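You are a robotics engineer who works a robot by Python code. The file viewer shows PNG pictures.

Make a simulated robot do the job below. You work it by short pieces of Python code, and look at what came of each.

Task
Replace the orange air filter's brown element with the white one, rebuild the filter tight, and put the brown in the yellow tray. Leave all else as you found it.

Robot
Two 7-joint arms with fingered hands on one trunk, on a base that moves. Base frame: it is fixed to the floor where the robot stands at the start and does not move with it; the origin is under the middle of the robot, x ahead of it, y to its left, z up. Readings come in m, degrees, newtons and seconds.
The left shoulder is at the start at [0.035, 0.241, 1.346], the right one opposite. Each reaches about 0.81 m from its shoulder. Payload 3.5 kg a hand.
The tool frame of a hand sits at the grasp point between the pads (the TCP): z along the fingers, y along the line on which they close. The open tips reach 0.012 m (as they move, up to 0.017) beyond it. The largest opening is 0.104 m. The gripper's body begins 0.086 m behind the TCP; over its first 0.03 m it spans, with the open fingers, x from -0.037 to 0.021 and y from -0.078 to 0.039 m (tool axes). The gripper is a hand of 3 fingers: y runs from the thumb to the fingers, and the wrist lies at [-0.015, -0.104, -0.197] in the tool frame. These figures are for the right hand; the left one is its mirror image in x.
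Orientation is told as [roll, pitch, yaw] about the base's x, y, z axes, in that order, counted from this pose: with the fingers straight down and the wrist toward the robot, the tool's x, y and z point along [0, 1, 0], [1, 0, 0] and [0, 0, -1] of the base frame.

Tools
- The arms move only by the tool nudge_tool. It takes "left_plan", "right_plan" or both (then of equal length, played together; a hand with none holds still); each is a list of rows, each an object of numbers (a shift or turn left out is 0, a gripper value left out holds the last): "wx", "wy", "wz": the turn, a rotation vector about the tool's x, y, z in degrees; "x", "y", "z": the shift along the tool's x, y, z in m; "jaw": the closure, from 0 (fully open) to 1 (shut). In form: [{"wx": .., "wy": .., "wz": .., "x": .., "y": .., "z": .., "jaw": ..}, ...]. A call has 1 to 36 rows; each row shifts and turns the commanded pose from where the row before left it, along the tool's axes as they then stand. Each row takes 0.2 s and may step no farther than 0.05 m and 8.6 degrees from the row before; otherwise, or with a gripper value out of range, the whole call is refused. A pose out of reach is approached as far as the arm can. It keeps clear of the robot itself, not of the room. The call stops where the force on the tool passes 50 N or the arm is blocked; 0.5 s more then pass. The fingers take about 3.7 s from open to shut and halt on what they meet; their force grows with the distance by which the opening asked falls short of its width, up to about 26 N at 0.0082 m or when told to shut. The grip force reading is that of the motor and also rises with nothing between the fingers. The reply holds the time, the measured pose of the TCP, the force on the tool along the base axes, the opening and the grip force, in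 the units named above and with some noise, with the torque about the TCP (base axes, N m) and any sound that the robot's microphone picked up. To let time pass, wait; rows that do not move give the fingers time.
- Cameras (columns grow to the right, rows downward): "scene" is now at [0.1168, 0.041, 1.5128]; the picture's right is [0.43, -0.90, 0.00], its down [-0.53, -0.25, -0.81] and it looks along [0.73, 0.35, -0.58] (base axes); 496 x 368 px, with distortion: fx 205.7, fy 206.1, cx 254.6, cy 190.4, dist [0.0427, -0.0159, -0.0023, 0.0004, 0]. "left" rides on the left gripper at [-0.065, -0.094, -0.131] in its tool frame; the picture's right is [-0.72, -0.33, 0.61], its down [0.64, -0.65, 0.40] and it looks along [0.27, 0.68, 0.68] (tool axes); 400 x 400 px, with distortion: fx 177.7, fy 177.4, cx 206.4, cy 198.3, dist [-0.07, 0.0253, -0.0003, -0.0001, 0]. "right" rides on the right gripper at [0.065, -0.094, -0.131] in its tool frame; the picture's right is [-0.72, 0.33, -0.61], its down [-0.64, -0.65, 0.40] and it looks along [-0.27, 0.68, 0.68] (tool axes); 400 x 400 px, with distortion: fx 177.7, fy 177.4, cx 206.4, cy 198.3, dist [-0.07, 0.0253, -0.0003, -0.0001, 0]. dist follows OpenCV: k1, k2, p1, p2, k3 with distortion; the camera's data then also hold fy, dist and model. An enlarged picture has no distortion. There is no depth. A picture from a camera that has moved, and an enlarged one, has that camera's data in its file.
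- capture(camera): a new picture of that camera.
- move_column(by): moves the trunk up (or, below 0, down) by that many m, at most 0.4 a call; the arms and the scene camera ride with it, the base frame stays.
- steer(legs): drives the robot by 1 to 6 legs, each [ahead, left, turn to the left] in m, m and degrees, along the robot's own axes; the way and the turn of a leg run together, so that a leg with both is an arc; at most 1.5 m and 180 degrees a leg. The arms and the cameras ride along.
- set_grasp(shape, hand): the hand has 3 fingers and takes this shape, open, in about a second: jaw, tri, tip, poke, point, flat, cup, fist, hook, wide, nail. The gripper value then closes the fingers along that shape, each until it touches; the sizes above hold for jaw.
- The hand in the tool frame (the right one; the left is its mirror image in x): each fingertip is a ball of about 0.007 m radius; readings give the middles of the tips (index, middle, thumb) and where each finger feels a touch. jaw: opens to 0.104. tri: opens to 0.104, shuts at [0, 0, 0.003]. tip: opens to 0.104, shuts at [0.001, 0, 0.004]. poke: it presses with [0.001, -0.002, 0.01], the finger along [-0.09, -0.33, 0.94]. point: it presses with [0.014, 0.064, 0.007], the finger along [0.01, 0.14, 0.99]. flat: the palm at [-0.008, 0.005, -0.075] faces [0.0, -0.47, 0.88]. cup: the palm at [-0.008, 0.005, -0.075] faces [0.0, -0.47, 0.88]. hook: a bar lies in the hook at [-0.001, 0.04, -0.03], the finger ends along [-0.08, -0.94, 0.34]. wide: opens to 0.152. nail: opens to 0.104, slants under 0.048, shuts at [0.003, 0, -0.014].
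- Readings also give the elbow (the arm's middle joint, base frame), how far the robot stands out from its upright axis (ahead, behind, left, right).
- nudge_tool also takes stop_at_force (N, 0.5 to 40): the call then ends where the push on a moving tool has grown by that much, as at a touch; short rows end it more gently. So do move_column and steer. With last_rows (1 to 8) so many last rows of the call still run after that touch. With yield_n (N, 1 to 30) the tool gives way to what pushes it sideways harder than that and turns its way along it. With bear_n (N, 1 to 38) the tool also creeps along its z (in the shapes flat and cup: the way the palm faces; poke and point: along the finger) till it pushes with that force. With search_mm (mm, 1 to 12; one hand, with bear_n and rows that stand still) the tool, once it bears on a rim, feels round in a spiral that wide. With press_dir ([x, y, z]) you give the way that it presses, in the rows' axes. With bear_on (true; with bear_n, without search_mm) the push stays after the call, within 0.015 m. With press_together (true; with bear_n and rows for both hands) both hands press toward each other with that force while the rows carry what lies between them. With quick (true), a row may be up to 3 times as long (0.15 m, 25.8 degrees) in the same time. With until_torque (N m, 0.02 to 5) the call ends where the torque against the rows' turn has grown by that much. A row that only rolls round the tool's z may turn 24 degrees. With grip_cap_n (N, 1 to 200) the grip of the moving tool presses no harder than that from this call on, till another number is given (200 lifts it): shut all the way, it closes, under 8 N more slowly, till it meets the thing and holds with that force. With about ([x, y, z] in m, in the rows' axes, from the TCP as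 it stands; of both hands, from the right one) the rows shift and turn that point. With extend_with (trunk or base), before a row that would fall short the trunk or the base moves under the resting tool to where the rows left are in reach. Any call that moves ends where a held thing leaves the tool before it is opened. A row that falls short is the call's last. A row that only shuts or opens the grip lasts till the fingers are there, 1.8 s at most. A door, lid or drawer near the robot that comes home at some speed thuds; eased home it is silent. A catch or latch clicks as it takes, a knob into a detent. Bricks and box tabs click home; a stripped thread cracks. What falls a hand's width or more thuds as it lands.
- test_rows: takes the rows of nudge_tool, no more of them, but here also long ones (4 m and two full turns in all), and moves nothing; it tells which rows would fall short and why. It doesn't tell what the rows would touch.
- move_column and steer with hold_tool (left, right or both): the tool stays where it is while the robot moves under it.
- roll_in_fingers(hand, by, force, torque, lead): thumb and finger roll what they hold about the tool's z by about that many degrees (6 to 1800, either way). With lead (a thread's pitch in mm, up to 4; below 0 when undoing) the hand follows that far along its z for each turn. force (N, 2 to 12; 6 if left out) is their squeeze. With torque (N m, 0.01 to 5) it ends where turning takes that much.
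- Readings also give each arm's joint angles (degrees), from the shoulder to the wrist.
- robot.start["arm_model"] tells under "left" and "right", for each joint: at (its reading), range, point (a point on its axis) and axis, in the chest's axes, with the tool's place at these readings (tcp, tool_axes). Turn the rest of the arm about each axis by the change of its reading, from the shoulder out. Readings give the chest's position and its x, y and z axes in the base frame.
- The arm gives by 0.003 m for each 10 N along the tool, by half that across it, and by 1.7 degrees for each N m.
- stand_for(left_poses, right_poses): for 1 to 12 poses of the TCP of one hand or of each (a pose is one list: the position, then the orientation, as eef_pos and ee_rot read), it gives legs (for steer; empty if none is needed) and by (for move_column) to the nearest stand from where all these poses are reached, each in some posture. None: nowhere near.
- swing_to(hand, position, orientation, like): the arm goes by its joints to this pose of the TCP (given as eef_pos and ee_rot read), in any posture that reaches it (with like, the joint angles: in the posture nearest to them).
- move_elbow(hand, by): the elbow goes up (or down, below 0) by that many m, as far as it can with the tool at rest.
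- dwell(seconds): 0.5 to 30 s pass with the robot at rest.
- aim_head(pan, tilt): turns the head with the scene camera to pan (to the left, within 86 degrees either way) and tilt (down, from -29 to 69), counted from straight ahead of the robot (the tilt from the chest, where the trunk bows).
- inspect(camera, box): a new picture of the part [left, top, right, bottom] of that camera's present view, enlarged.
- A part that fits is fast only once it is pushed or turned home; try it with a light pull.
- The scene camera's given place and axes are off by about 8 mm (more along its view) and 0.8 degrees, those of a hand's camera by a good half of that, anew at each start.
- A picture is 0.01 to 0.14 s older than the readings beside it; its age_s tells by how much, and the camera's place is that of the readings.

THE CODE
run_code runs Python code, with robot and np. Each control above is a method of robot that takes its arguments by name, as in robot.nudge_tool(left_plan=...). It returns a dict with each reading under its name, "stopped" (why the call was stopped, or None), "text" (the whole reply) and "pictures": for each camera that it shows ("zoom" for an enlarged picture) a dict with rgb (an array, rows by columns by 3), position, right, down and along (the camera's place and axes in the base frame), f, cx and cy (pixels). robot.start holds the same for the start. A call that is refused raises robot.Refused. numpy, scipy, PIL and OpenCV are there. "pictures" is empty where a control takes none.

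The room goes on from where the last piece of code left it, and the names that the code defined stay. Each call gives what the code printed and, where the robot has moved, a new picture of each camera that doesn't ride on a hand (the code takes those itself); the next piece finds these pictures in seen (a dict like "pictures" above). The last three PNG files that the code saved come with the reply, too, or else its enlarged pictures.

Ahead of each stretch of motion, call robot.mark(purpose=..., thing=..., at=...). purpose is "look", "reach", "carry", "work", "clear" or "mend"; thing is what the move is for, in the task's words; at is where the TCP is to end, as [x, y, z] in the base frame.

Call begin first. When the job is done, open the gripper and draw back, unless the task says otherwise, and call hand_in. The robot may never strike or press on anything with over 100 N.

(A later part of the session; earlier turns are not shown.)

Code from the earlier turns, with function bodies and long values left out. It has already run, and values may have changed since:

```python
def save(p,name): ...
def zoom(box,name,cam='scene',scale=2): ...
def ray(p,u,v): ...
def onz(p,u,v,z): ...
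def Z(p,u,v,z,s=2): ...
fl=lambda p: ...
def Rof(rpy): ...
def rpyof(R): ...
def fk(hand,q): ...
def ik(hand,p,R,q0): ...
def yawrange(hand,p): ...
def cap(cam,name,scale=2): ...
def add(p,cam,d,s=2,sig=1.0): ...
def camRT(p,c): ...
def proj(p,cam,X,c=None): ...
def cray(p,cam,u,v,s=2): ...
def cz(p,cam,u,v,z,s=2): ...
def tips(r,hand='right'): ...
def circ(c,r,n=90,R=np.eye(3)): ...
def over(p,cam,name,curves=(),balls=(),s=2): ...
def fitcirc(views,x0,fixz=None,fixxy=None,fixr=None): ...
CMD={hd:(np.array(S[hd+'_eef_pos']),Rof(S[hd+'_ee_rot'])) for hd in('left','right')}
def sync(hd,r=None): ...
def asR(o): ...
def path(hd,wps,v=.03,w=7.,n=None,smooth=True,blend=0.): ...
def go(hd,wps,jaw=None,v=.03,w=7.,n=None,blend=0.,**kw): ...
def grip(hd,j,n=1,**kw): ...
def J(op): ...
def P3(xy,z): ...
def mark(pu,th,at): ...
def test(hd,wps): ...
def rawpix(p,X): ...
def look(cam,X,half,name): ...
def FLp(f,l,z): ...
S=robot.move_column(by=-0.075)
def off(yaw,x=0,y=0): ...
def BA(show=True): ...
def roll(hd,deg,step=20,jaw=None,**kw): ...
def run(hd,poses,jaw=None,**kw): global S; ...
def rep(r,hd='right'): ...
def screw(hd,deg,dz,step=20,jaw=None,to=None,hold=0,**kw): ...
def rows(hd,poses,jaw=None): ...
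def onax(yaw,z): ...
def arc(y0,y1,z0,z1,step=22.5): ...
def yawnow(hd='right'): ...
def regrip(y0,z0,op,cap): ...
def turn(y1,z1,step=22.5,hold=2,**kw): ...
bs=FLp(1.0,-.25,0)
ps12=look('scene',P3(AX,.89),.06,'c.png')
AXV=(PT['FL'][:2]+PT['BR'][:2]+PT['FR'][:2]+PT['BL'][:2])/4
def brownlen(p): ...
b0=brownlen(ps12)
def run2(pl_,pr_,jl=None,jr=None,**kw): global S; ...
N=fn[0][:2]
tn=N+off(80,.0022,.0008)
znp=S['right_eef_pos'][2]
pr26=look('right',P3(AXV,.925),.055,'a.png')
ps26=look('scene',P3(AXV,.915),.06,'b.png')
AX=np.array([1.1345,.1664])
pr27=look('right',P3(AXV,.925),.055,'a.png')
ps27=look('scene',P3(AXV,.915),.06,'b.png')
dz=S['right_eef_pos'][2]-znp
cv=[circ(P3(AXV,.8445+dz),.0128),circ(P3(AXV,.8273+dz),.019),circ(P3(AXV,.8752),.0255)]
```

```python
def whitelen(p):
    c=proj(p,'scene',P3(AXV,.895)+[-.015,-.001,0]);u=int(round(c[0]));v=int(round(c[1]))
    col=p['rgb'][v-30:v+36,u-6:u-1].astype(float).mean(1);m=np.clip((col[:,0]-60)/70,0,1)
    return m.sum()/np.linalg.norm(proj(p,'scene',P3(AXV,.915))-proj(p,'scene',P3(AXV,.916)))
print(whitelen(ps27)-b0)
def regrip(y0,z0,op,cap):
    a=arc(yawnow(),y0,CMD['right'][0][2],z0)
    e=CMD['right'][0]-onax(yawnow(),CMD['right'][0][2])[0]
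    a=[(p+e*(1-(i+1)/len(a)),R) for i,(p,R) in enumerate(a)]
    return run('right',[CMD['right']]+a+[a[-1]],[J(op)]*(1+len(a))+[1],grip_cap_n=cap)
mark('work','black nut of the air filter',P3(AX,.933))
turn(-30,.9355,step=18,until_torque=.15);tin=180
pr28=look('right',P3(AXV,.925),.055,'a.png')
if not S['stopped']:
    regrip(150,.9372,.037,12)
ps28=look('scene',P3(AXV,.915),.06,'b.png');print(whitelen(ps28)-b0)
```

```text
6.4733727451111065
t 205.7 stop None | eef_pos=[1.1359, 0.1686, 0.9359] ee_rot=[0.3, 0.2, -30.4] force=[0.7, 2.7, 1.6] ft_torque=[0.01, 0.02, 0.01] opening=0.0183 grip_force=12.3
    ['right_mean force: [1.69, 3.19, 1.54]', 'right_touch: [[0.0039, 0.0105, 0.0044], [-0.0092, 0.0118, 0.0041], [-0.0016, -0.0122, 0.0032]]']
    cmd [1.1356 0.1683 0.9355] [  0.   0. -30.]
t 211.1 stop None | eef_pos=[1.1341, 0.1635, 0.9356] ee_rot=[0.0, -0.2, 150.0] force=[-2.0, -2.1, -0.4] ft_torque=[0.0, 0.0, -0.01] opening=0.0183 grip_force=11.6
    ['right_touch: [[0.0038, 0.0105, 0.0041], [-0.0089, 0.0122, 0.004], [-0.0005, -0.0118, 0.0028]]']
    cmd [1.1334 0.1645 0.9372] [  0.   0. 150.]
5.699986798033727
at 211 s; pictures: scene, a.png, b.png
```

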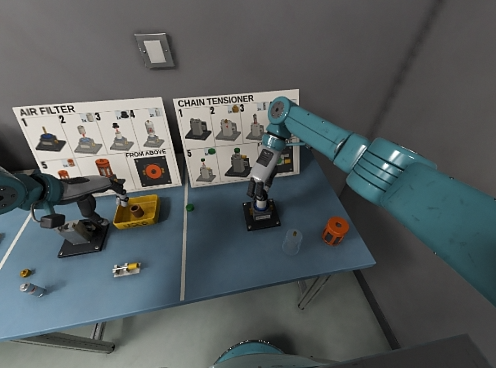

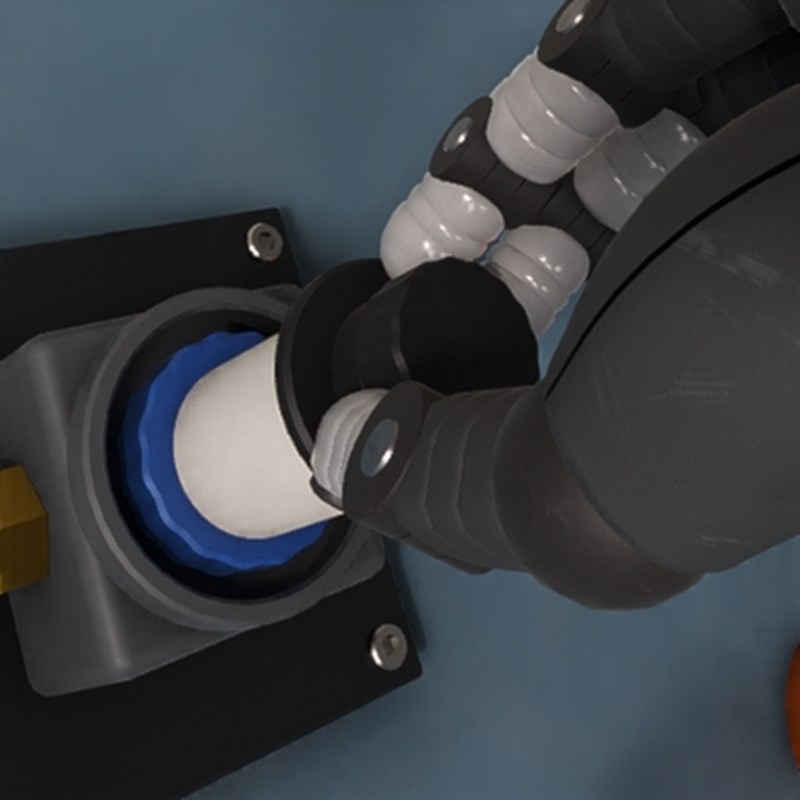

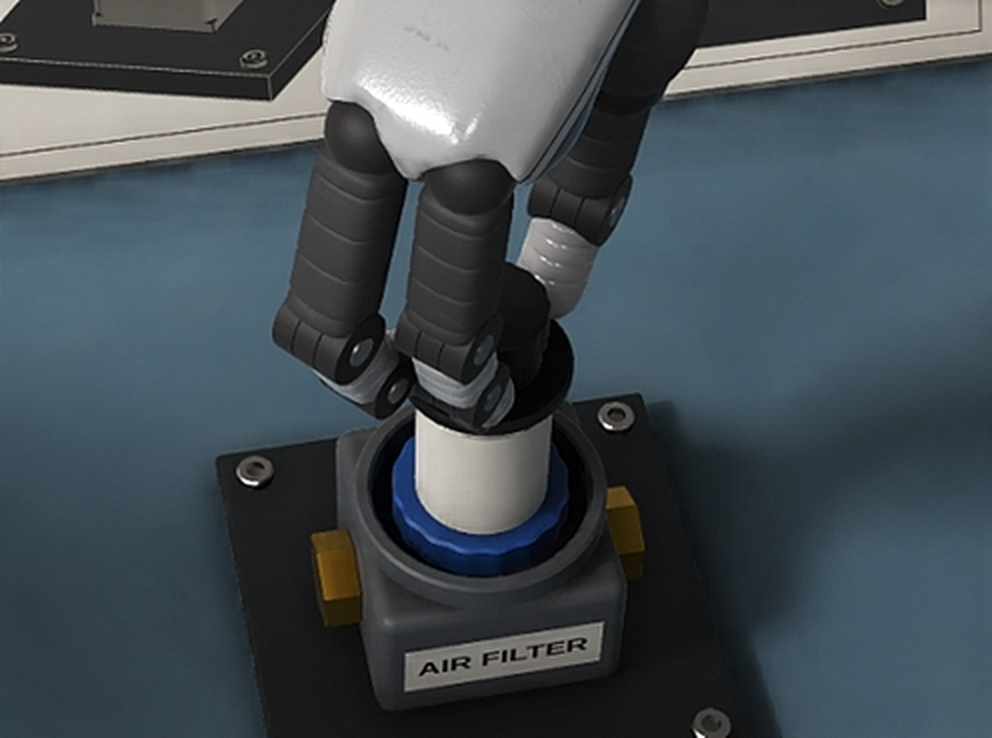

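```python
z=.9372
for k in range(6):
    turn(-30,z-.0013,until_torque=.15);tin+=180
    if S['stopped']:break
    z-=.000625;TOFF=[.0026,0]
    regrip(150,z,.037,12)
    ps28=look('scene',P3(AXV,.915),.06,'b.png');print(tin,'gap',whitelen(ps28)-b0)
    if S['stopped']:break
pr28=look('right',P3(AXV,.925),.055,'a.png')
```

```text
t 213.2 stop None | eef_pos=[1.1363, 0.1685, 0.9346] ee_rot=[0.2, 0.2, -30.4] force=[1.0, 4.8, 0.3] ft_torque=[-0.02, 0.02, 0.04] opening=0.0175 grip_force=12.1
    ['right_mean force: [0.87, 3.61, -0.41]', 'right_touch: [[0.004, 0.0108, 0.0041], [-0.009, 0.0125, 0.0044], [-0.0014, -0.0118, 0.0034]]']
    cmd [1.1356 0.1683 0.9359] [  0.   0. -30.]
t 218.8 stop None | eef_pos=[1.1328, 0.1631, 0.935] ee_rot=[-0.2, 0.0, 150.2] force=[0.1, -1.2, 0.6] ft_torque=[-0.01, 0.01, 0.01] opening=0.0187 grip_force=12.0
    ['right_touch: [[0.0034, 0.0108, 0.0034], [-0.0091, 0.012, 0.0035], [-0.0011, -0.0121, 0.0031]]']
    cmd [1.1332 0.1641 0.9366] [  0.   0. 150.]
360 gap 5.322860582979104
t 220.9 stop None | eef_pos=[1.1359, 0.1698, 0.9354] ee_rot=[0.3, 0.0, -30.4] force=[2.5, 3.5, 1.3] ft_torque=[0.01, -0.04, -0.01] opening=0.018 grip_force=12.3
    ['right_mean force: [1.73, 1.97, 1.31]', 'right_touch: [[0.004, 0.0112, 0.0041], [-0.0091, 0.0117, 0.004], [-0.0006, -0.0123, 0.0032]]']
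    cmd [1.1358 0.1687 0.9353] [  0.   0. -30.]
t 226.3 stop None | eef_pos=[1.1328, 0.1614, 0.9359] ee_rot=[-0.1, -0.3, 149.9] force=[-0.3, -0.8, -0.3] ft_torque=[0.04, 0.0, 0.0] opening=0.0183 grip_force=8.6
    ['right_touch: [[0.0041, 0.0102, 0.004], [-0.0108, 0.0122, 0.0035], [-0.0014, -0.0115, 0.0032]]']
    cmd [1.1332 0.1641 0.936 ] [  0.   0. 150.]
540 gap 4.703736132224051
t 228.4 stop None | eef_pos=[1.1361, 0.1702, 0.9334] ee_rot=[0.4, 0.0, -30.4] force=[2.1, 6.3, 0.5] ft_torque=[0.02, -0.02, 0.02] opening=0.0183 grip_force=12.0
    ['right_mean force: [2.35, 4.15, 0.96]', 'right_touch: [[0.0043, 0.01, 0.0047], [-0.0088, 0.0106, 0.0036], [-0.001, -0.0124, 0.003]]']
    cmd [1.1358 0.1687 0.9347] [  0.   0. -30.]
t 233.9 stop None | eef_pos=[1.1316, 0.1624, 0.933] ee_rot=[0.0, -0.2, 149.9] force=[-0.3, -1.8, 0.1] ft_torque=[-0.01, -0.02, 0.03] opening=0.0195 grip_force=11.4
    ['right_touch: [[0.0032, 0.0105, 0.0039], [-0.0096, 0.0122, 0.0032], [-0.0018, -0.0119, 0.0028]]']
    cmd [1.1332 0.1641 0.9353] [  0.   0. 150.]
720 gap 3.8582014240354496
t 236.1 stop None | eef_pos=[1.1361, 0.1699, 0.9337] ee_rot=[0.2, 0.1, -30.6] force=[2.7, 5.0, -0.4] ft_torque=[0.0, -0.03, 0.05] opening=0.0183 grip_force=12.0
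    ['right_mean force: [2.56, 4.23, 0.4]', 'right_touch: [[0.0038, 0.0109, 0.0041], [-0.0091, 0.0113, 0.003], [0.0002, -0.0117, 0.0031]]']
    cmd [1.1358 0.1687 0.934 ] [  0.   0. -30.]
t 241.6 stop None | eef_pos=[1.1326, 0.1623, 0.9336] ee_rot=[-0.3, 0.0, 150.0] force=[-1.8, 0.5, -0.3] ft_torque=[-0.02, 0.02, 0.02] opening=0.0183 grip_force=11.7
    ['right_touch: [[0.0042, 0.0114, 0.0044], [-0.0099, 0.0128, 0.0045], [-0.0011, -0.012, 0.0035]]']
    cmd [1.1332 0.1641 0.9347] [  0.   0. 150.]
900 gap 3.3971798170519847
t 243.8 stop None | eef_pos=[1.1365, 0.1685, 0.9327] ee_rot=[0.5, -0.2, -30.3] force=[2.0, 4.5, 0.5] ft_torque=[0.0, 0.0, 0.01] opening=0.0163 grip_force=12.0
    ['right_mean force: [3.06, 4.12, 1.0]', 'right_touch: [[0.0054, 0.0103, 0.0042], [-0.0082, 0.0112, 0.0032], [0.0002, -0.013, 0.0026]]']
    cmd [1.1358 0.1687 0.9334] [  0.   0. -30.]
t 249.2 stop None | eef_pos=[1.1343, 0.1641, 0.9316] ee_rot=[-0.3, 0.0, 149.9] force=[0.4, -1.9, 1.0] ft_torque=[0.0, 0.0, 0.01] opening=0.0181 grip_force=12.1
    ['right_touch: [[0.0044, 0.0113, 0.0039], [-0.0081, 0.0124, 0.0044], [-0.0005, -0.0117, 0.0029]]']
    cmd [1.1332 0.1641 0.9341] [  0.   0. 150.]
1080 gap 2.856422525521566
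t 251.4 stop None | eef_pos=[1.1357, 0.1694, 0.9315] ee_rot=[0.3, 0.3, -30.6] force=[0.3, 4.1, 0.4] ft_torque=[-0.02, 0.02, 0.01] opening=0.0177 grip_force=11.5
    ['right_mean force: [-0.28, 2.51, 0.18]', 'right_touch: [[0.0043, 0.0105, 0.0041], [-0.0086, 0.0118, 0.0034], [-0.0015, -0.0124, 0.0036]]']
    cmd [1.1358 0.1687 0.9328] [  0.   0. -30.]
t 255.8 stop None | eef_pos=[1.1334, 0.1631, 0.931] ee_rot=[0.0, -0.1, 149.9] force=[-0.8, -2.4, -0.4] ft_torque=[-0.02, 0.01, 0.0] opening=0.0195 grip_force=11.4
    ['right_touch: [[0.0034, 0.011, 0.0038], [-0.0097, 0.0117, 0.0041], [-0.0009, -0.0118, 0.0033]]']
    cmd [1.1332 0.1641 0.9335] [  0.   0. 150.]
1260 gap 2.0778727696523163
at 256 s; pictures: scene, b.png, a.png
```

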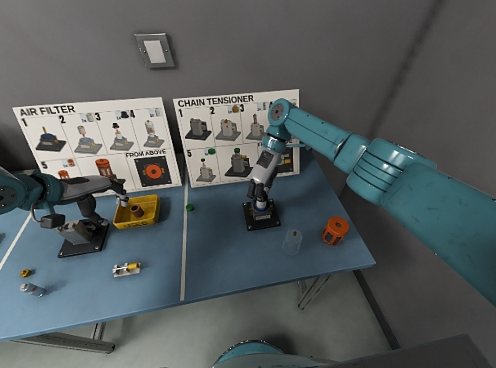

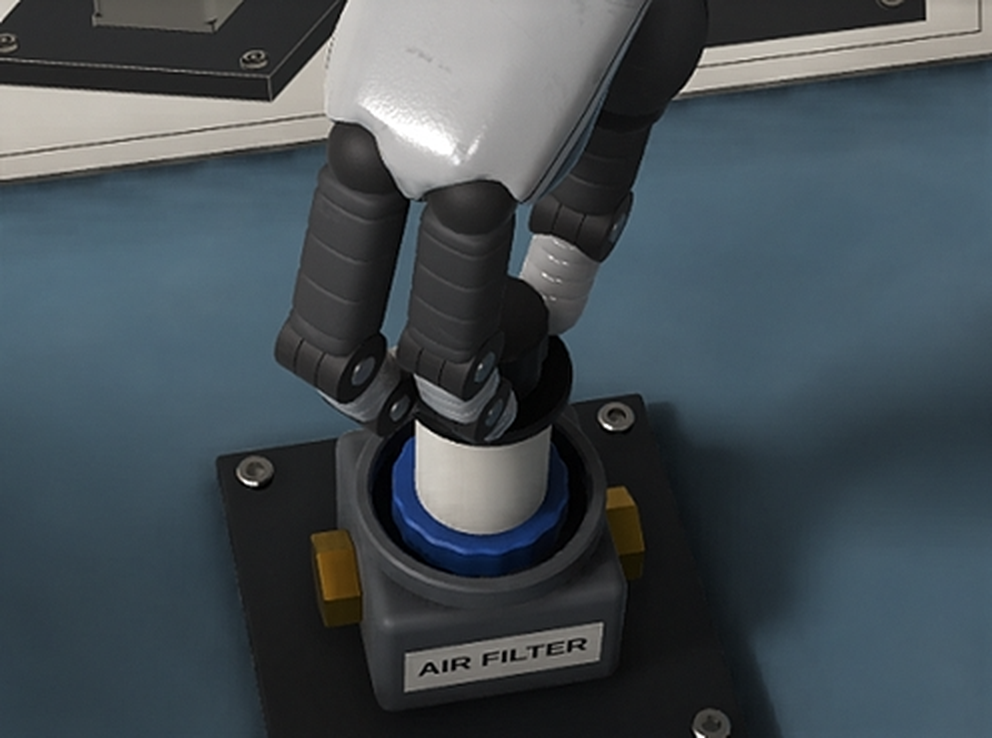

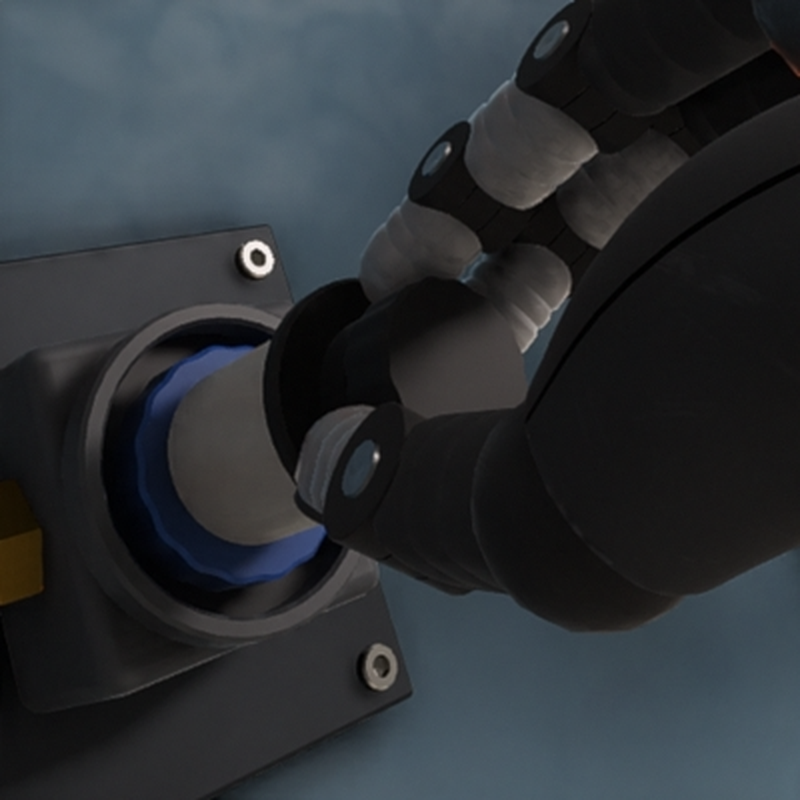

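```python
CMD['right'][0][2]-=.0015
z=CMD['right'][0][2]
turn(-30,z-.0006,step=12,jaw=1,until_torque=.2,grip_cap_n=22)
if not S['stopped']:
    tin+=180
    regrip(150,.9333,.037,22)
    ps28=look('scene',P3(AXV,.915),.06,'b.png');print(tin,'gap',whitelen(ps28)-b0)
    turn(-30,.9326,step=10,until_torque=.2)
pr28=look('right',P3(AXV,.925),.055,'a.png');ps28=look('scene',P3(AXV,.915),.06,'b.png');print(tin,'gap',whitelen(ps28)-b0)
```

```text
t 259.4 stop None | eef_pos=[1.1364, 0.1704, 0.931] ee_rot=[0.6, 0.1, -30.2] force=[0.6, 4.2, -1.0] ft_torque=[-0.03, -0.02, 0.0] opening=0.0162 grip_force=22.1
    ['right_mean force: [0.57, 4.57, -0.01]', 'right_touch: [[0.0053, 0.009, 0.0045], [-0.008, 0.0109, 0.0029], [0.0, -0.0129, 0.004]]']
    cmd [1.1358 0.1687 0.9314] [  0.   0. -30.]
t 265.0 stop None | eef_pos=[1.1319, 0.164, 0.9344] ee_rot=[-0.2, -0.3, 150.2] force=[-1.5, 0.0, -0.2] ft_torque=[0.06, 0.01, -0.01] opening=0.0171 grip_force=15.5
    ['right_touch: [[0.0024, 0.0097, 0.0042], [-0.0096, 0.0118, 0.004], [0.0005, -0.0124, 0.0027]]']
    cmd [1.1332 0.1641 0.9333] [  0.   0. 150.]
1440 gap 1.4547641920772811
t 267.3 stop stopped in row 8 (right hand): the torque grew by the amount asked; the commanded pose is now the measured one | eef_pos=[1.1267, 0.1674, 0.933] ee_rot=[0.2, -0.2, 78.5] force=[-2.8, -0.2, 0.2] ft_torque=[0.05, -0.02, 0.13] opening=0.0156 grip_force=22.4
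    ['right_touch: [[0.0019, 0.0086, 0.0032], [-0.0103, 0.0124, 0.0045], [-0.0031, -0.012, 0.0019]]']
    cmd [1.1267 0.1674 0.933 ] [ 0.2 -0.2 78.5]
1440 gap 1.2853656780076577
at 267 s; pictures: scene, a.png, b.png
```

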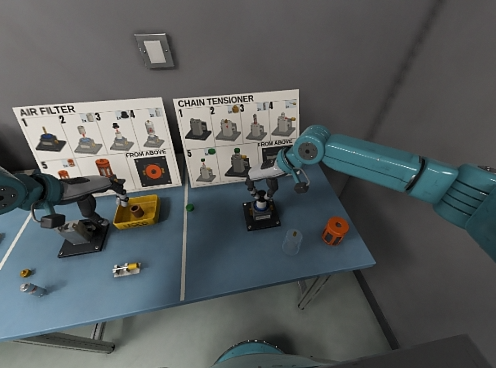

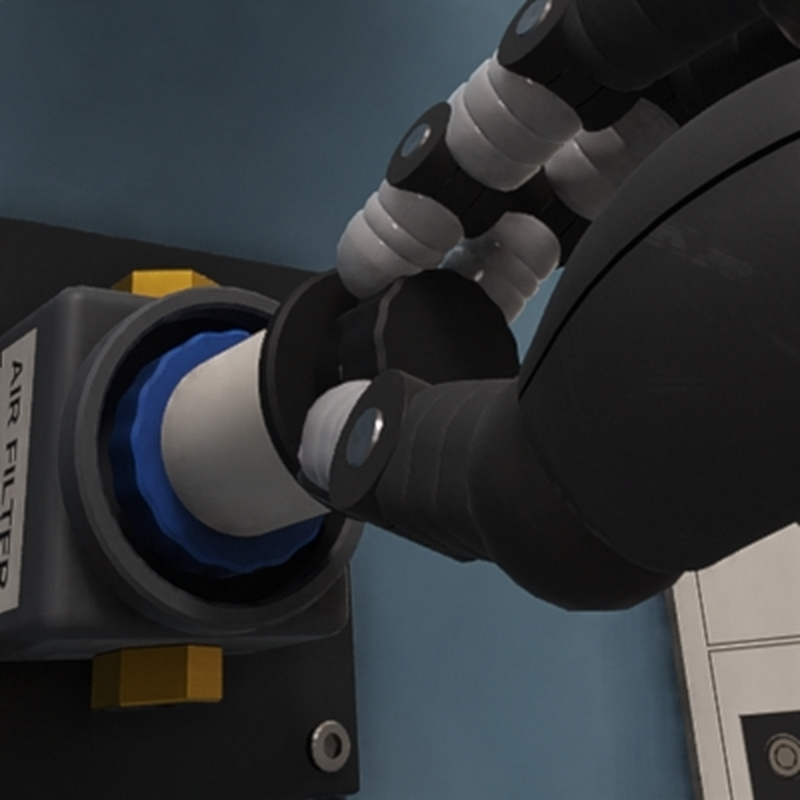

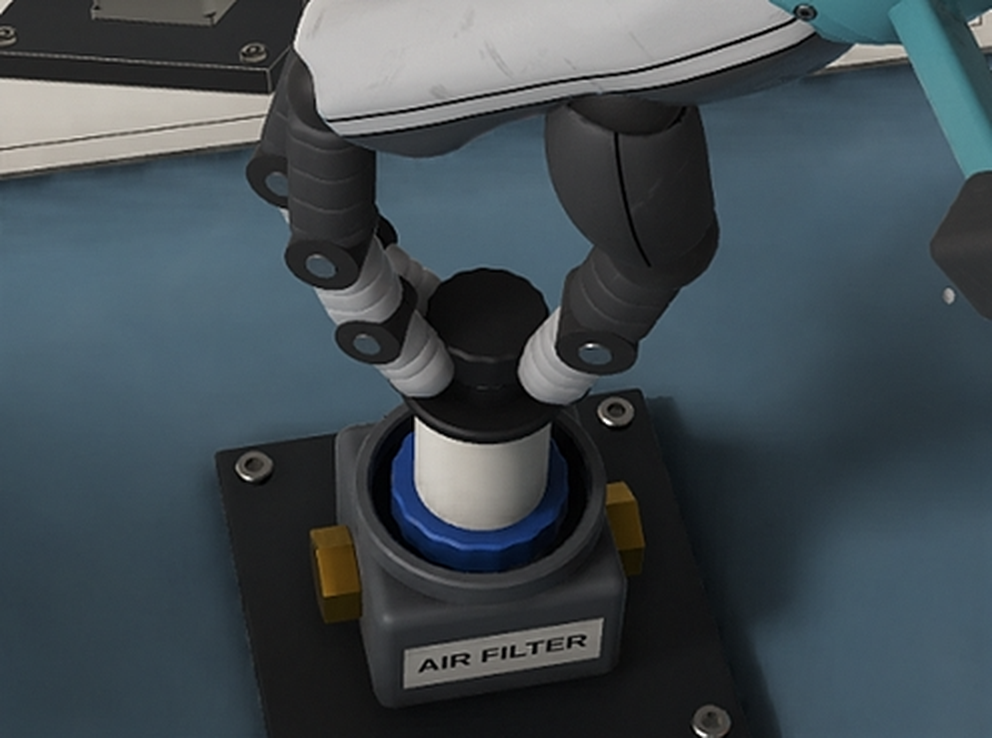

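```python
def knurl(p):
    from scipy.ndimage import map_coordinates
    a=np.radians(np.arange(-75,76,1.));rr=np.linspace(.009,.018,60);g=p['rgb'].astype(float)[...,2]
    X=P3(AXV,.9345)+np.stack([np.outer(np.cos(a),rr),np.outer(np.sin(a),rr),np.zeros((len(a),60))],-1)
    q=proj(p,'scene',X);v=map_coordinates(g,[q[...,1],q[...,0]],order=1)
    e=np.clip((v[:,-5:].mean(1,keepdims=True)-v)/(v[:,-5:].mean(1,keepdims=True)-v[:,:5].mean(1,keepdims=True)),0,1).sum(1)
    m=np.abs(a)<np.radians(50);e=e[m];a=a[m];e=e-np.polyval(np.polyfit(a,e,3),a)
    out=[(n,round(abs(c),2),round(np.degrees(np.angle(c))/n,1)) for n in(14,16,18) for c in[np.mean(e*np.exp(1j*n*a))]]
    return out
pk0=look('scene',P3(AXV,.93),.03,'a.png');print(knurl(ps12),knurl(pk0),sep='\n')
y=yawnow();e=CMD['right'][0]-onax(y,CMD['right'][0][2])[0];print(e)
a=arc(y,y-21,CMD['right'][0][2],.9328,3)
a=[(p+e*max(0,1-(i+1)/3),R) for i,(p,R) in enumerate(a)]
run('right',a+[a[-1]]*2,1,until_torque=.25,grip_cap_n=26)
pk1=look('scene',P3(AXV,.93),.03,'b.png');print(knurl(pk1))
```

```text
[(14, np.float64(0.28), np.float64(-3.2)), (16, np.float64(0.6), np.float64(-3.6)), (18, np.float64(0.42), np.float64(-3.5))]
[(14, np.float64(0.3), np.float64(-10.2)), (16, np.float64(0.53), np.float64(-9.6)), (18, np.float64(0.31), np.float64(-8.7))]
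[-0.0053  0.0005  0.    ]
t 269.4 stop None | eef_pos=[1.1293, 0.1749, 0.9348] ee_rot=[0.6, -0.6, 58.0] force=[-3.9, 14.4, 1.0] ft_torque=[0.07, 0.02, 0.17] opening=0.0035 grip_force=26.2
    ['right_mean force: [-3.99, 14.09, 0.49]', 'right_touch: [-, [-0.0118, 0.0066, 0.0045], -]']
    cmd [1.1323 0.1678 0.9328] [ 0.   0.  57.5]
[(14, np.float64(1.24), np.float64(9.8)), (16, np.float64(0.74), np.float64(1.1)), (18, np.float64(0.82), np.float64(3.0))]
at 269 s; pictures: scene, a.png, b.png
```

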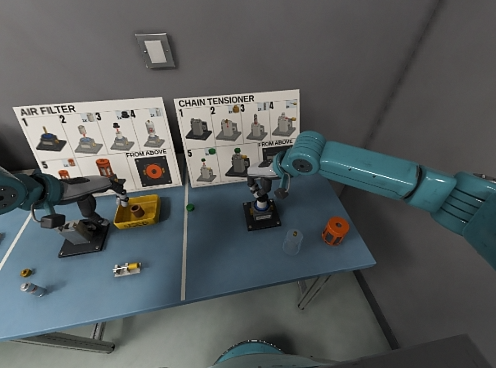

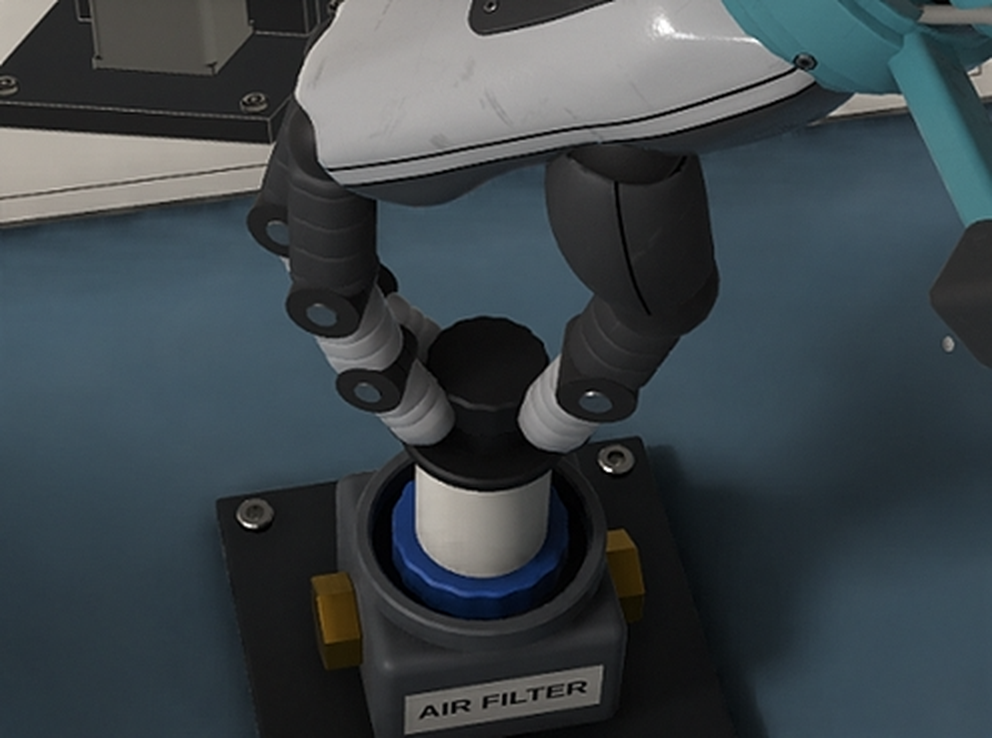

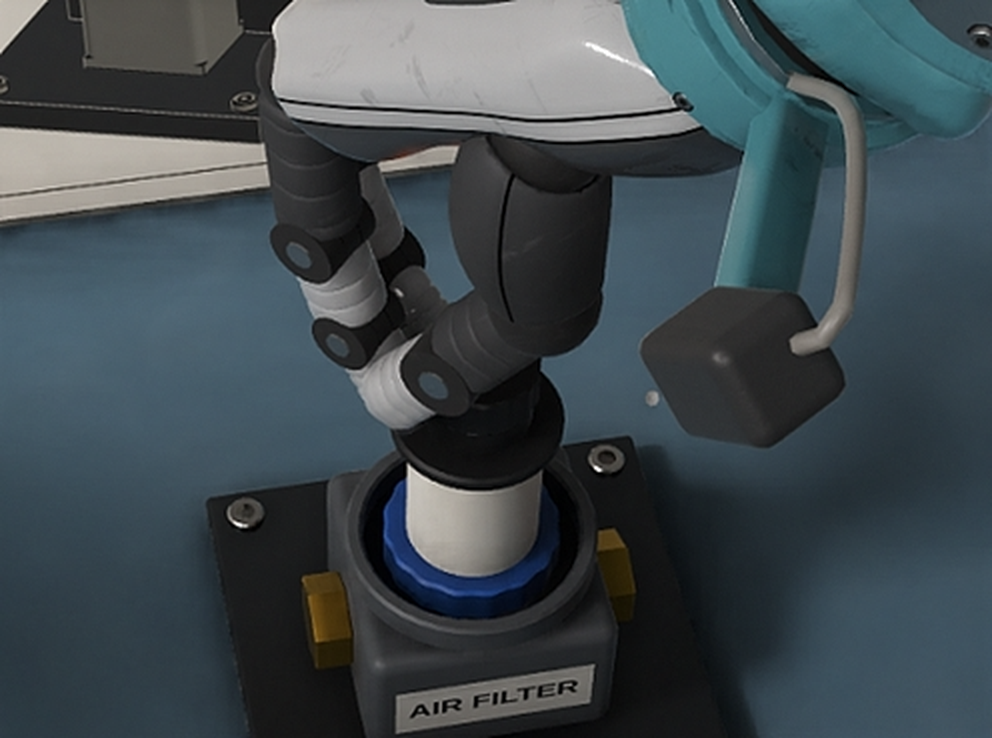

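```python
TOFF=[0.,0.];AX=AXV+[.0004,0]
mark('mend','black nut of the air filter',P3(AX,.934))
m=np.array(S['right_eef_pos']);q=(m+[-.002,.002,0],Rof([0,0,58]))
a=arc(58,100,.9345,.934,7);e=q[0]-onax(58,q[0][2])[0]
a=[(p+e*max(0,1-(i+1)/5),R) for i,(p,R) in enumerate(a)]
run('right',[q,q]+a,[1]+[J(.04)]*(1+len(a)))
pk2=look('scene',P3(AXV,.93),.03,'b.png');print(knurl(pk2),whitelen(pk2)-b0)
pr29=look('right',P3(AXV,.925),.05,'a.png');over(pr29,'right','a.png',[circ(P3(AXV,.935),.0128)],tips(S))
```

```text
t 272.3 stop None | eef_pos=[1.1367, 0.1676, 0.9347] ee_rot=[0.0, -0.4, 100.2] force=[0.7, -0.1, 1.3] ft_torque=[-0.02, 0.04, 0.0] opening=0.0397 grip_force=0.1
    cmd [1.1341 0.1666 0.934 ] [  0.   0. 100.]
[(14, np.float64(0.31), np.float64(-11.1)), (16, np.float64(0.53), np.float64(-9.8)), (18, np.float64(0.33), np.float64(-9.0))] 1.290632430567939
at 272 s; pictures: scene, b.png, a.png
```

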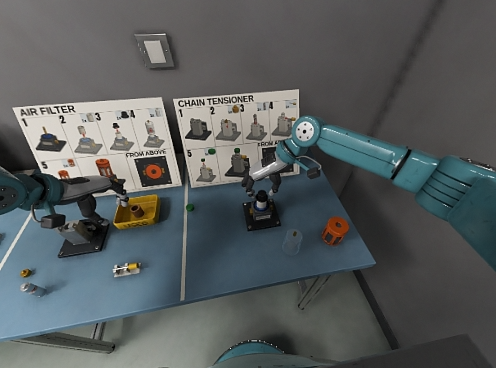

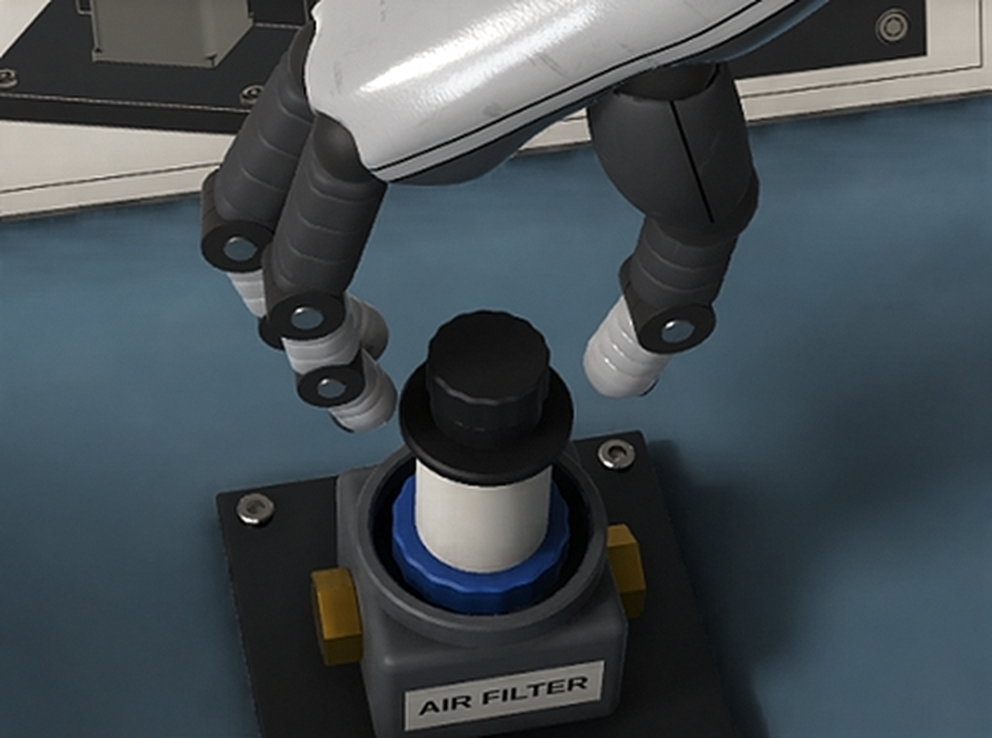

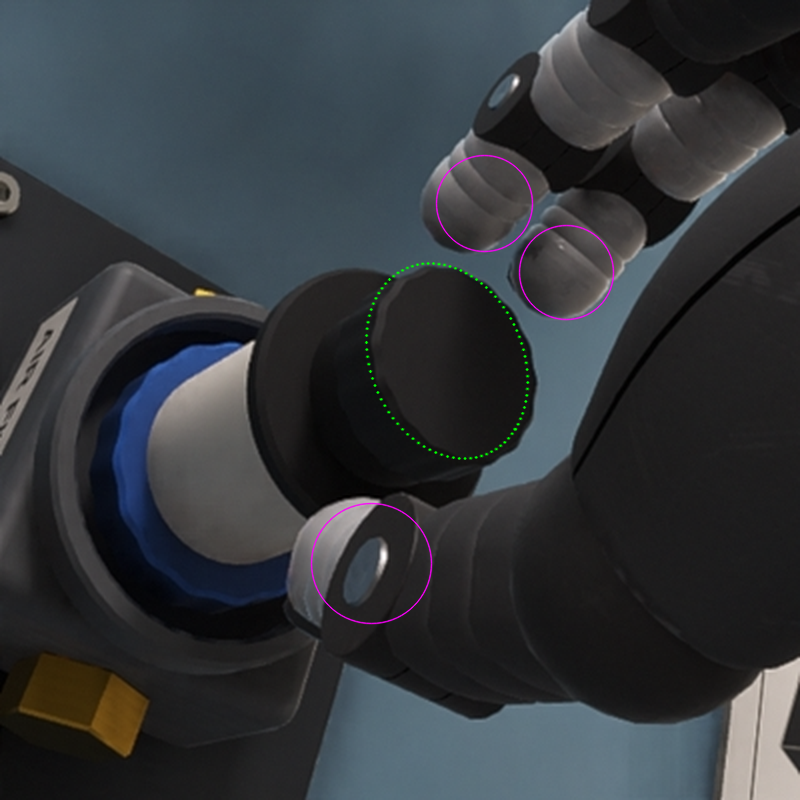

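```python
CMD['right']=(CMD['right'][0]+[.001,.0005,.0005],CMD['right'][1])
mark('work','black nut of the air filter',P3(AX,.9335))
q=onax(100,.9335)
run('right',[q,q,q],1,grip_cap_n=24)
turn(86,.9335,step=2,until_torque=.35)
pk3=look('scene',P3(AXV,.93),.03,'b.png');print(knurl(pk3),whitelen(pk3)-b0,S['right_fingertips'])
```

```text
t 273.4 stop None | eef_pos=[1.1353, 0.1664, 0.9332] ee_rot=[0.1, 0.1, 100.0] force=[0.8, 0.6, 0.9] ft_torque=[0.02, -0.01, 0.0] opening=0.0206 grip_force=7.9
    ['right_mean force: [0.23, 0.59, 0.26]', 'right_touch: [-, [-0.0077, 0.0098, 0.0044], -]']
    cmd [1.1341 0.1666 0.9335] [  0.   0. 100.]
t 275.3 stop None | eef_pos=[1.1338, 0.1656, 0.932] ee_rot=[0.1, -0.1, 86.1] force=[-1.2, 0.8, 0.9] ft_torque=[0.01, 0.0, 0.14] opening=0.0155 grip_force=23.9
    ['right_mean force: [-2.31, 2.08, -0.1]', 'right_touch: [[0.0052, 0.0122, 0.0042], [-0.0083, 0.0105, 0.0039], [-0.0032, -0.0117, 0.0038]]']
    cmd [1.1341 0.1666 0.9335] [ 0.  0. 86.]
[(14, np.float64(0.45), np.float64(11.9)), (16, np.float64(0.82), np.float64(-9.8)), (18, np.float64(0.46), np.float64(-7.2))] 1.2330865522159726 [[0.0061, 0.0156, 0.004], [-0.0107, 0.0136, 0.0039], [-0.0026, -0.0162, 0.0028]]
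at 275 s; pictures: scene, b.png
```

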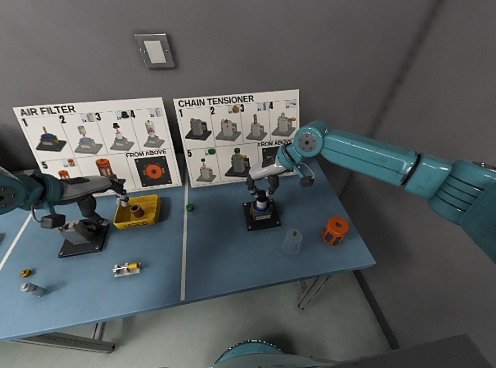

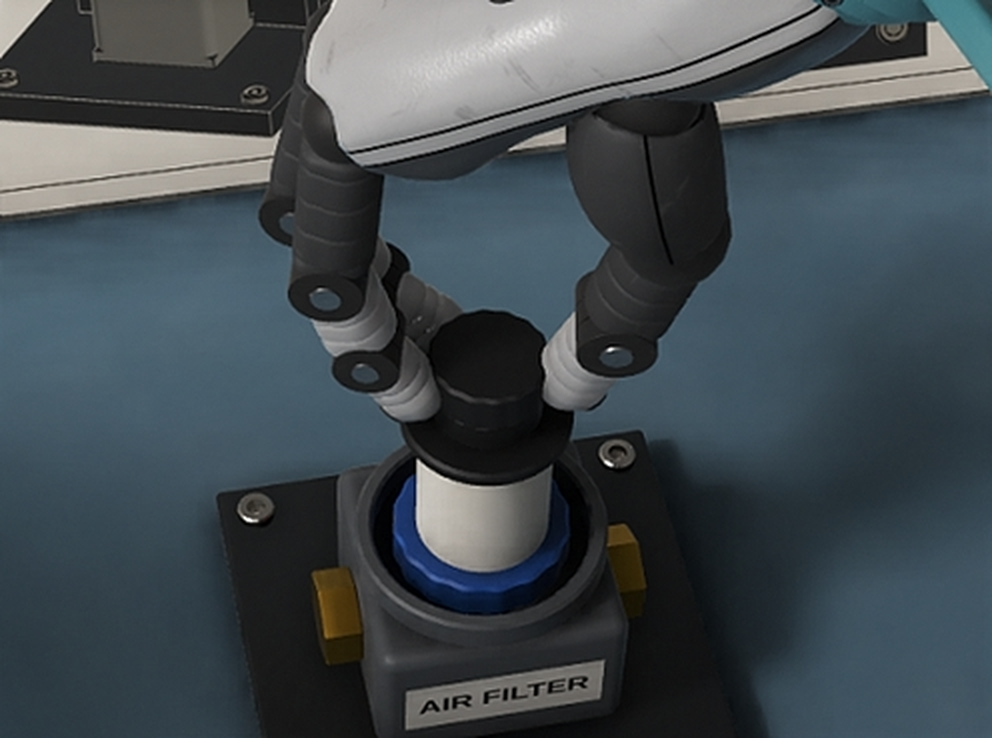

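```python
turn(74,.9335,step=2,until_torque=.22)
pk3=look('scene',P3(AXV,.93),.03,'b.png');print(knurl(pk3),whitelen(pk3)-b0,S['right_fingertips'])
```

```text
t 278.2 stop None | eef_pos=[1.1352, 0.1665, 0.9332] ee_rot=[-0.1, -0.2, 74.2] force=[0.6, -0.6, 0.2] ft_torque=[0.03, 0.01, 0.29] opening=0.0144 grip_force=24.1
    ['right_mean force: [0.09, -0.29, -0.03]', 'right_touch: [[0.0066, 0.0113, 0.0038], [-0.0081, 0.0098, 0.0041], [-0.0015, -0.0128, 0.0033]]']
    cmd [1.1341 0.1666 0.9335] [ 0.  0. 74.]
[(14, np.float64(0.22), np.float64(-8.4)), (16, np.float64(0.34), np.float64(7.2)), (18, np.float64(0.27), np.float64(4.3))] 1.2905449029831075 [[0.0093, 0.0136, 0.0038], [-0.0098, 0.0144, 0.0035], [-0.0018, -0.0164, 0.0029]]
at 278 s; pictures: scene, b.png
```

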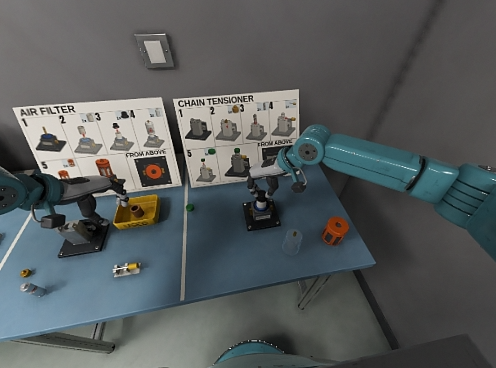

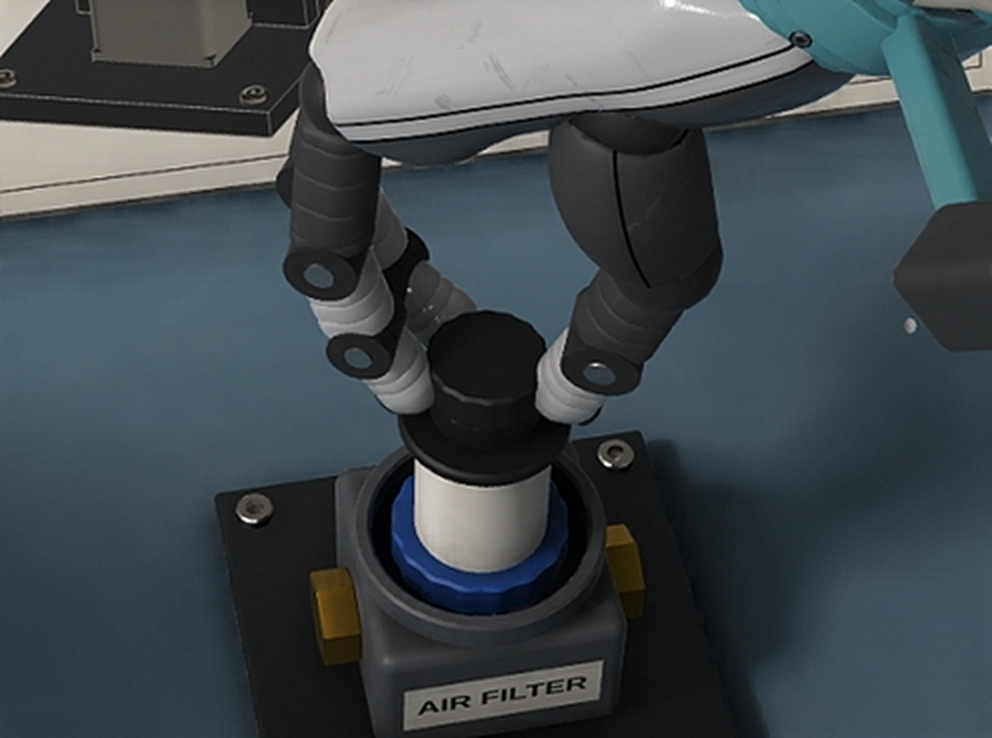

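```python
turn(66,.9335,step=2,until_torque=.12)
pk3=look('scene',P3(AXV,.93),.03,'b.png');print(knurl(pk3),whitelen(pk3)-b0,S['right_fingertips'])
psb2=look('scene',P3(bs,.87),.07,'a.png')
over(psb2,'scene','a.png',[circ([1.0271,.0651,.82],.0245),circ([1.0275,.0652,.9112],.004)])
```

```text
t 279.9 stop stopped in row 5 (right hand): the held thing left the tool; the commanded pose is now the measured one | eef_pos=[1.1302, 0.1751, 0.9342] ee_rot=[0.7, -0.9, 66.4] force=[-2.8, 8.5, 2.9] ft_torque=[-0.04, -0.06, -0.07] opening=0.0141 grip_force=3.1
    ['right_touch: [-, [-0.0109, 0.0065, 0.0031], [0.0054, -0.0007, -0.0015]]']
    cmd [1.1302 0.1751 0.9342] [ 0.7 -0.9 66.4]
[(14, np.float64(1.98), np.float64(2.9)), (16, np.float64(3.82), np.float64(2.8)), (18, np.float64(3.43), np.float64(2.3))] 0.9835664771748363 [[0.005, 0.0094, 0.0032], [-0.011, 0.0125, 0.0028], [0.0102, 0.0005, -0.0038]]
at 280 s; pictures: scene, b.png, a.png
```

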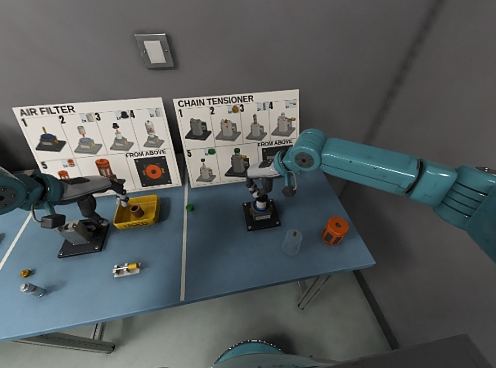

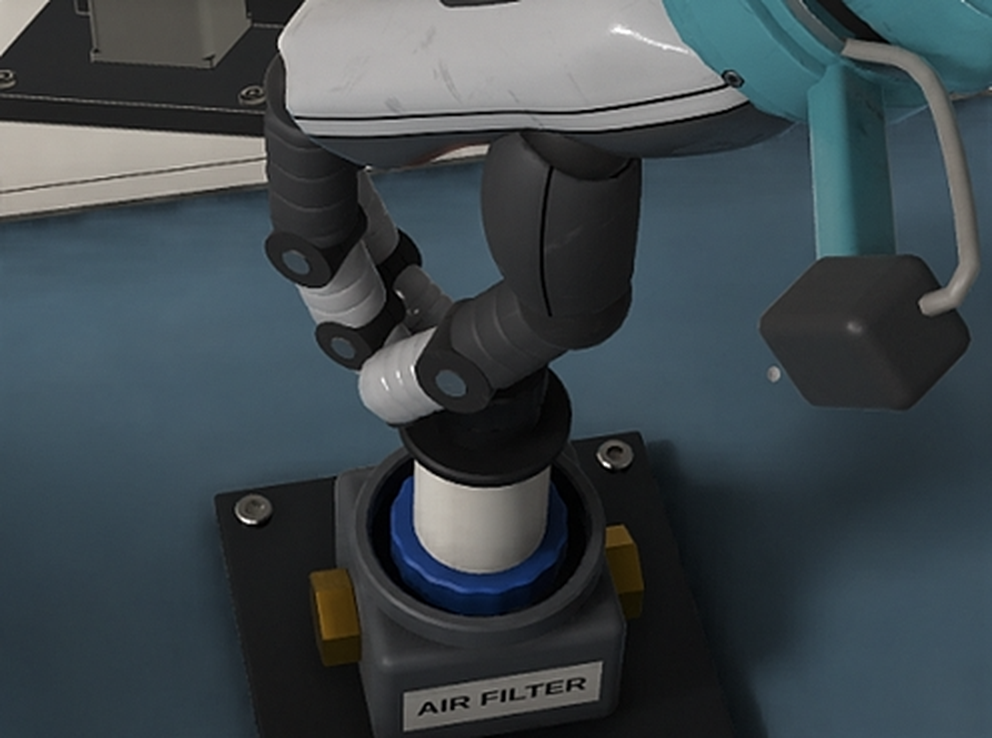

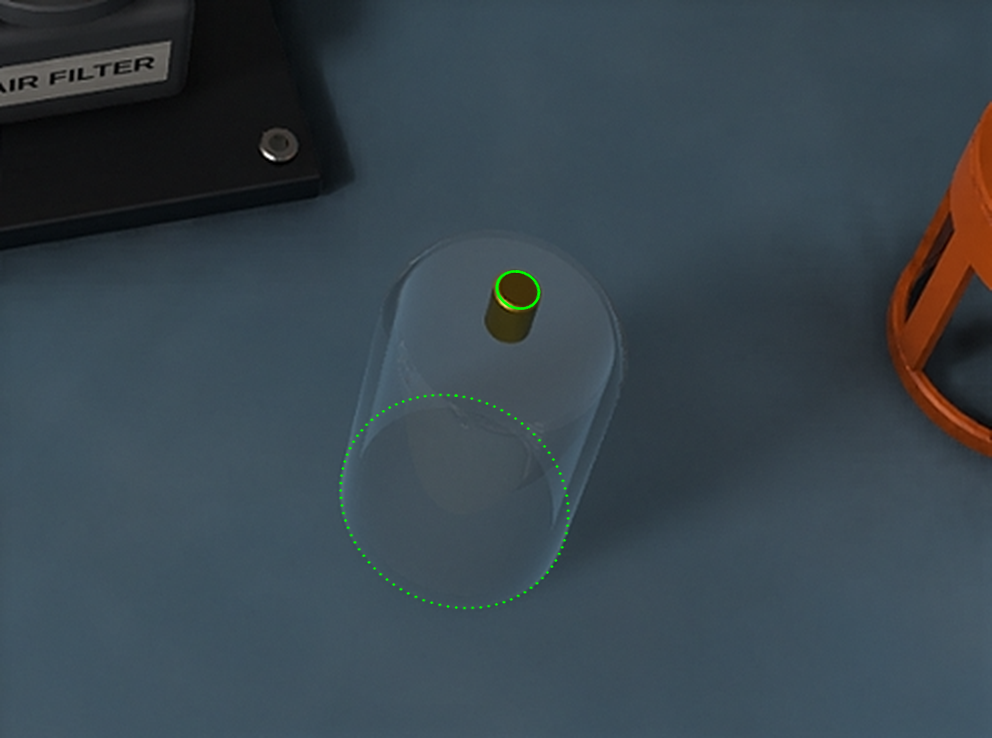

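```python
B=np.array([1.0274,.0652]);tb=B+off(80,.0015,.001)
mark('clear','black nut of the air filter',P3(AXV,.97))
p=CMD['right'][0]+[-.002,.003,.001]
q=(p,Rof([0,0,66.4]))
run('right',[q,q],J(.045))
mark('reach','clear bowl of the air filter',P3(tb,.883))
go('right',[(P3(p,.968),70),(P3(tb*.8+p[:2]*.2,.962),80),(P3(tb,.94),80),(P3(tb,.918),80)],jaw=J(.066),v=.02,blend=.6)
pk4=look('scene',P3(AXV,.89),.06,'b.png');print(knurl(pk4),whitelen(pk4)-b0)
pr30=look('right',P3(B,.88),.06,'a.png');over(pr30,'right','a.png',[circ(P3(B,.82),.0245),circ(P3(B,.9112),.004)],tips(S))
```

```text
t 280.8 stop None | eef_pos=[1.1303, 0.1742, 0.9326] ee_rot=[0.0, 0.3, 66.3] force=[0.4, 1.1, 0.3] ft_torque=[0.0, 0.0, 0.0] opening=0.0447 grip_force=0.1
    cmd [1.1282 0.1781 0.9352] [ 0.   0.  66.4]
t 283.6 stop None | eef_pos=[1.0266, 0.0626, 0.9165] ee_rot=[-0.1, 0.4, 79.7] force=[0.2, -0.5, -0.3] ft_torque=[-0.01, -0.01, -0.02] opening=0.0647 grip_force=0.0
    cmd [1.0261 0.0664 0.918 ] [ 0.  0. 80.]
[(14, np.float64(0.32), np.float64(8.5)), (16, np.float64(0.55), np.float64(7.1)), (18, np.float64(0.35), np.float64(6.6))] 1.2945092089099326
at 284 s; pictures: scene, b.png, a.png
```

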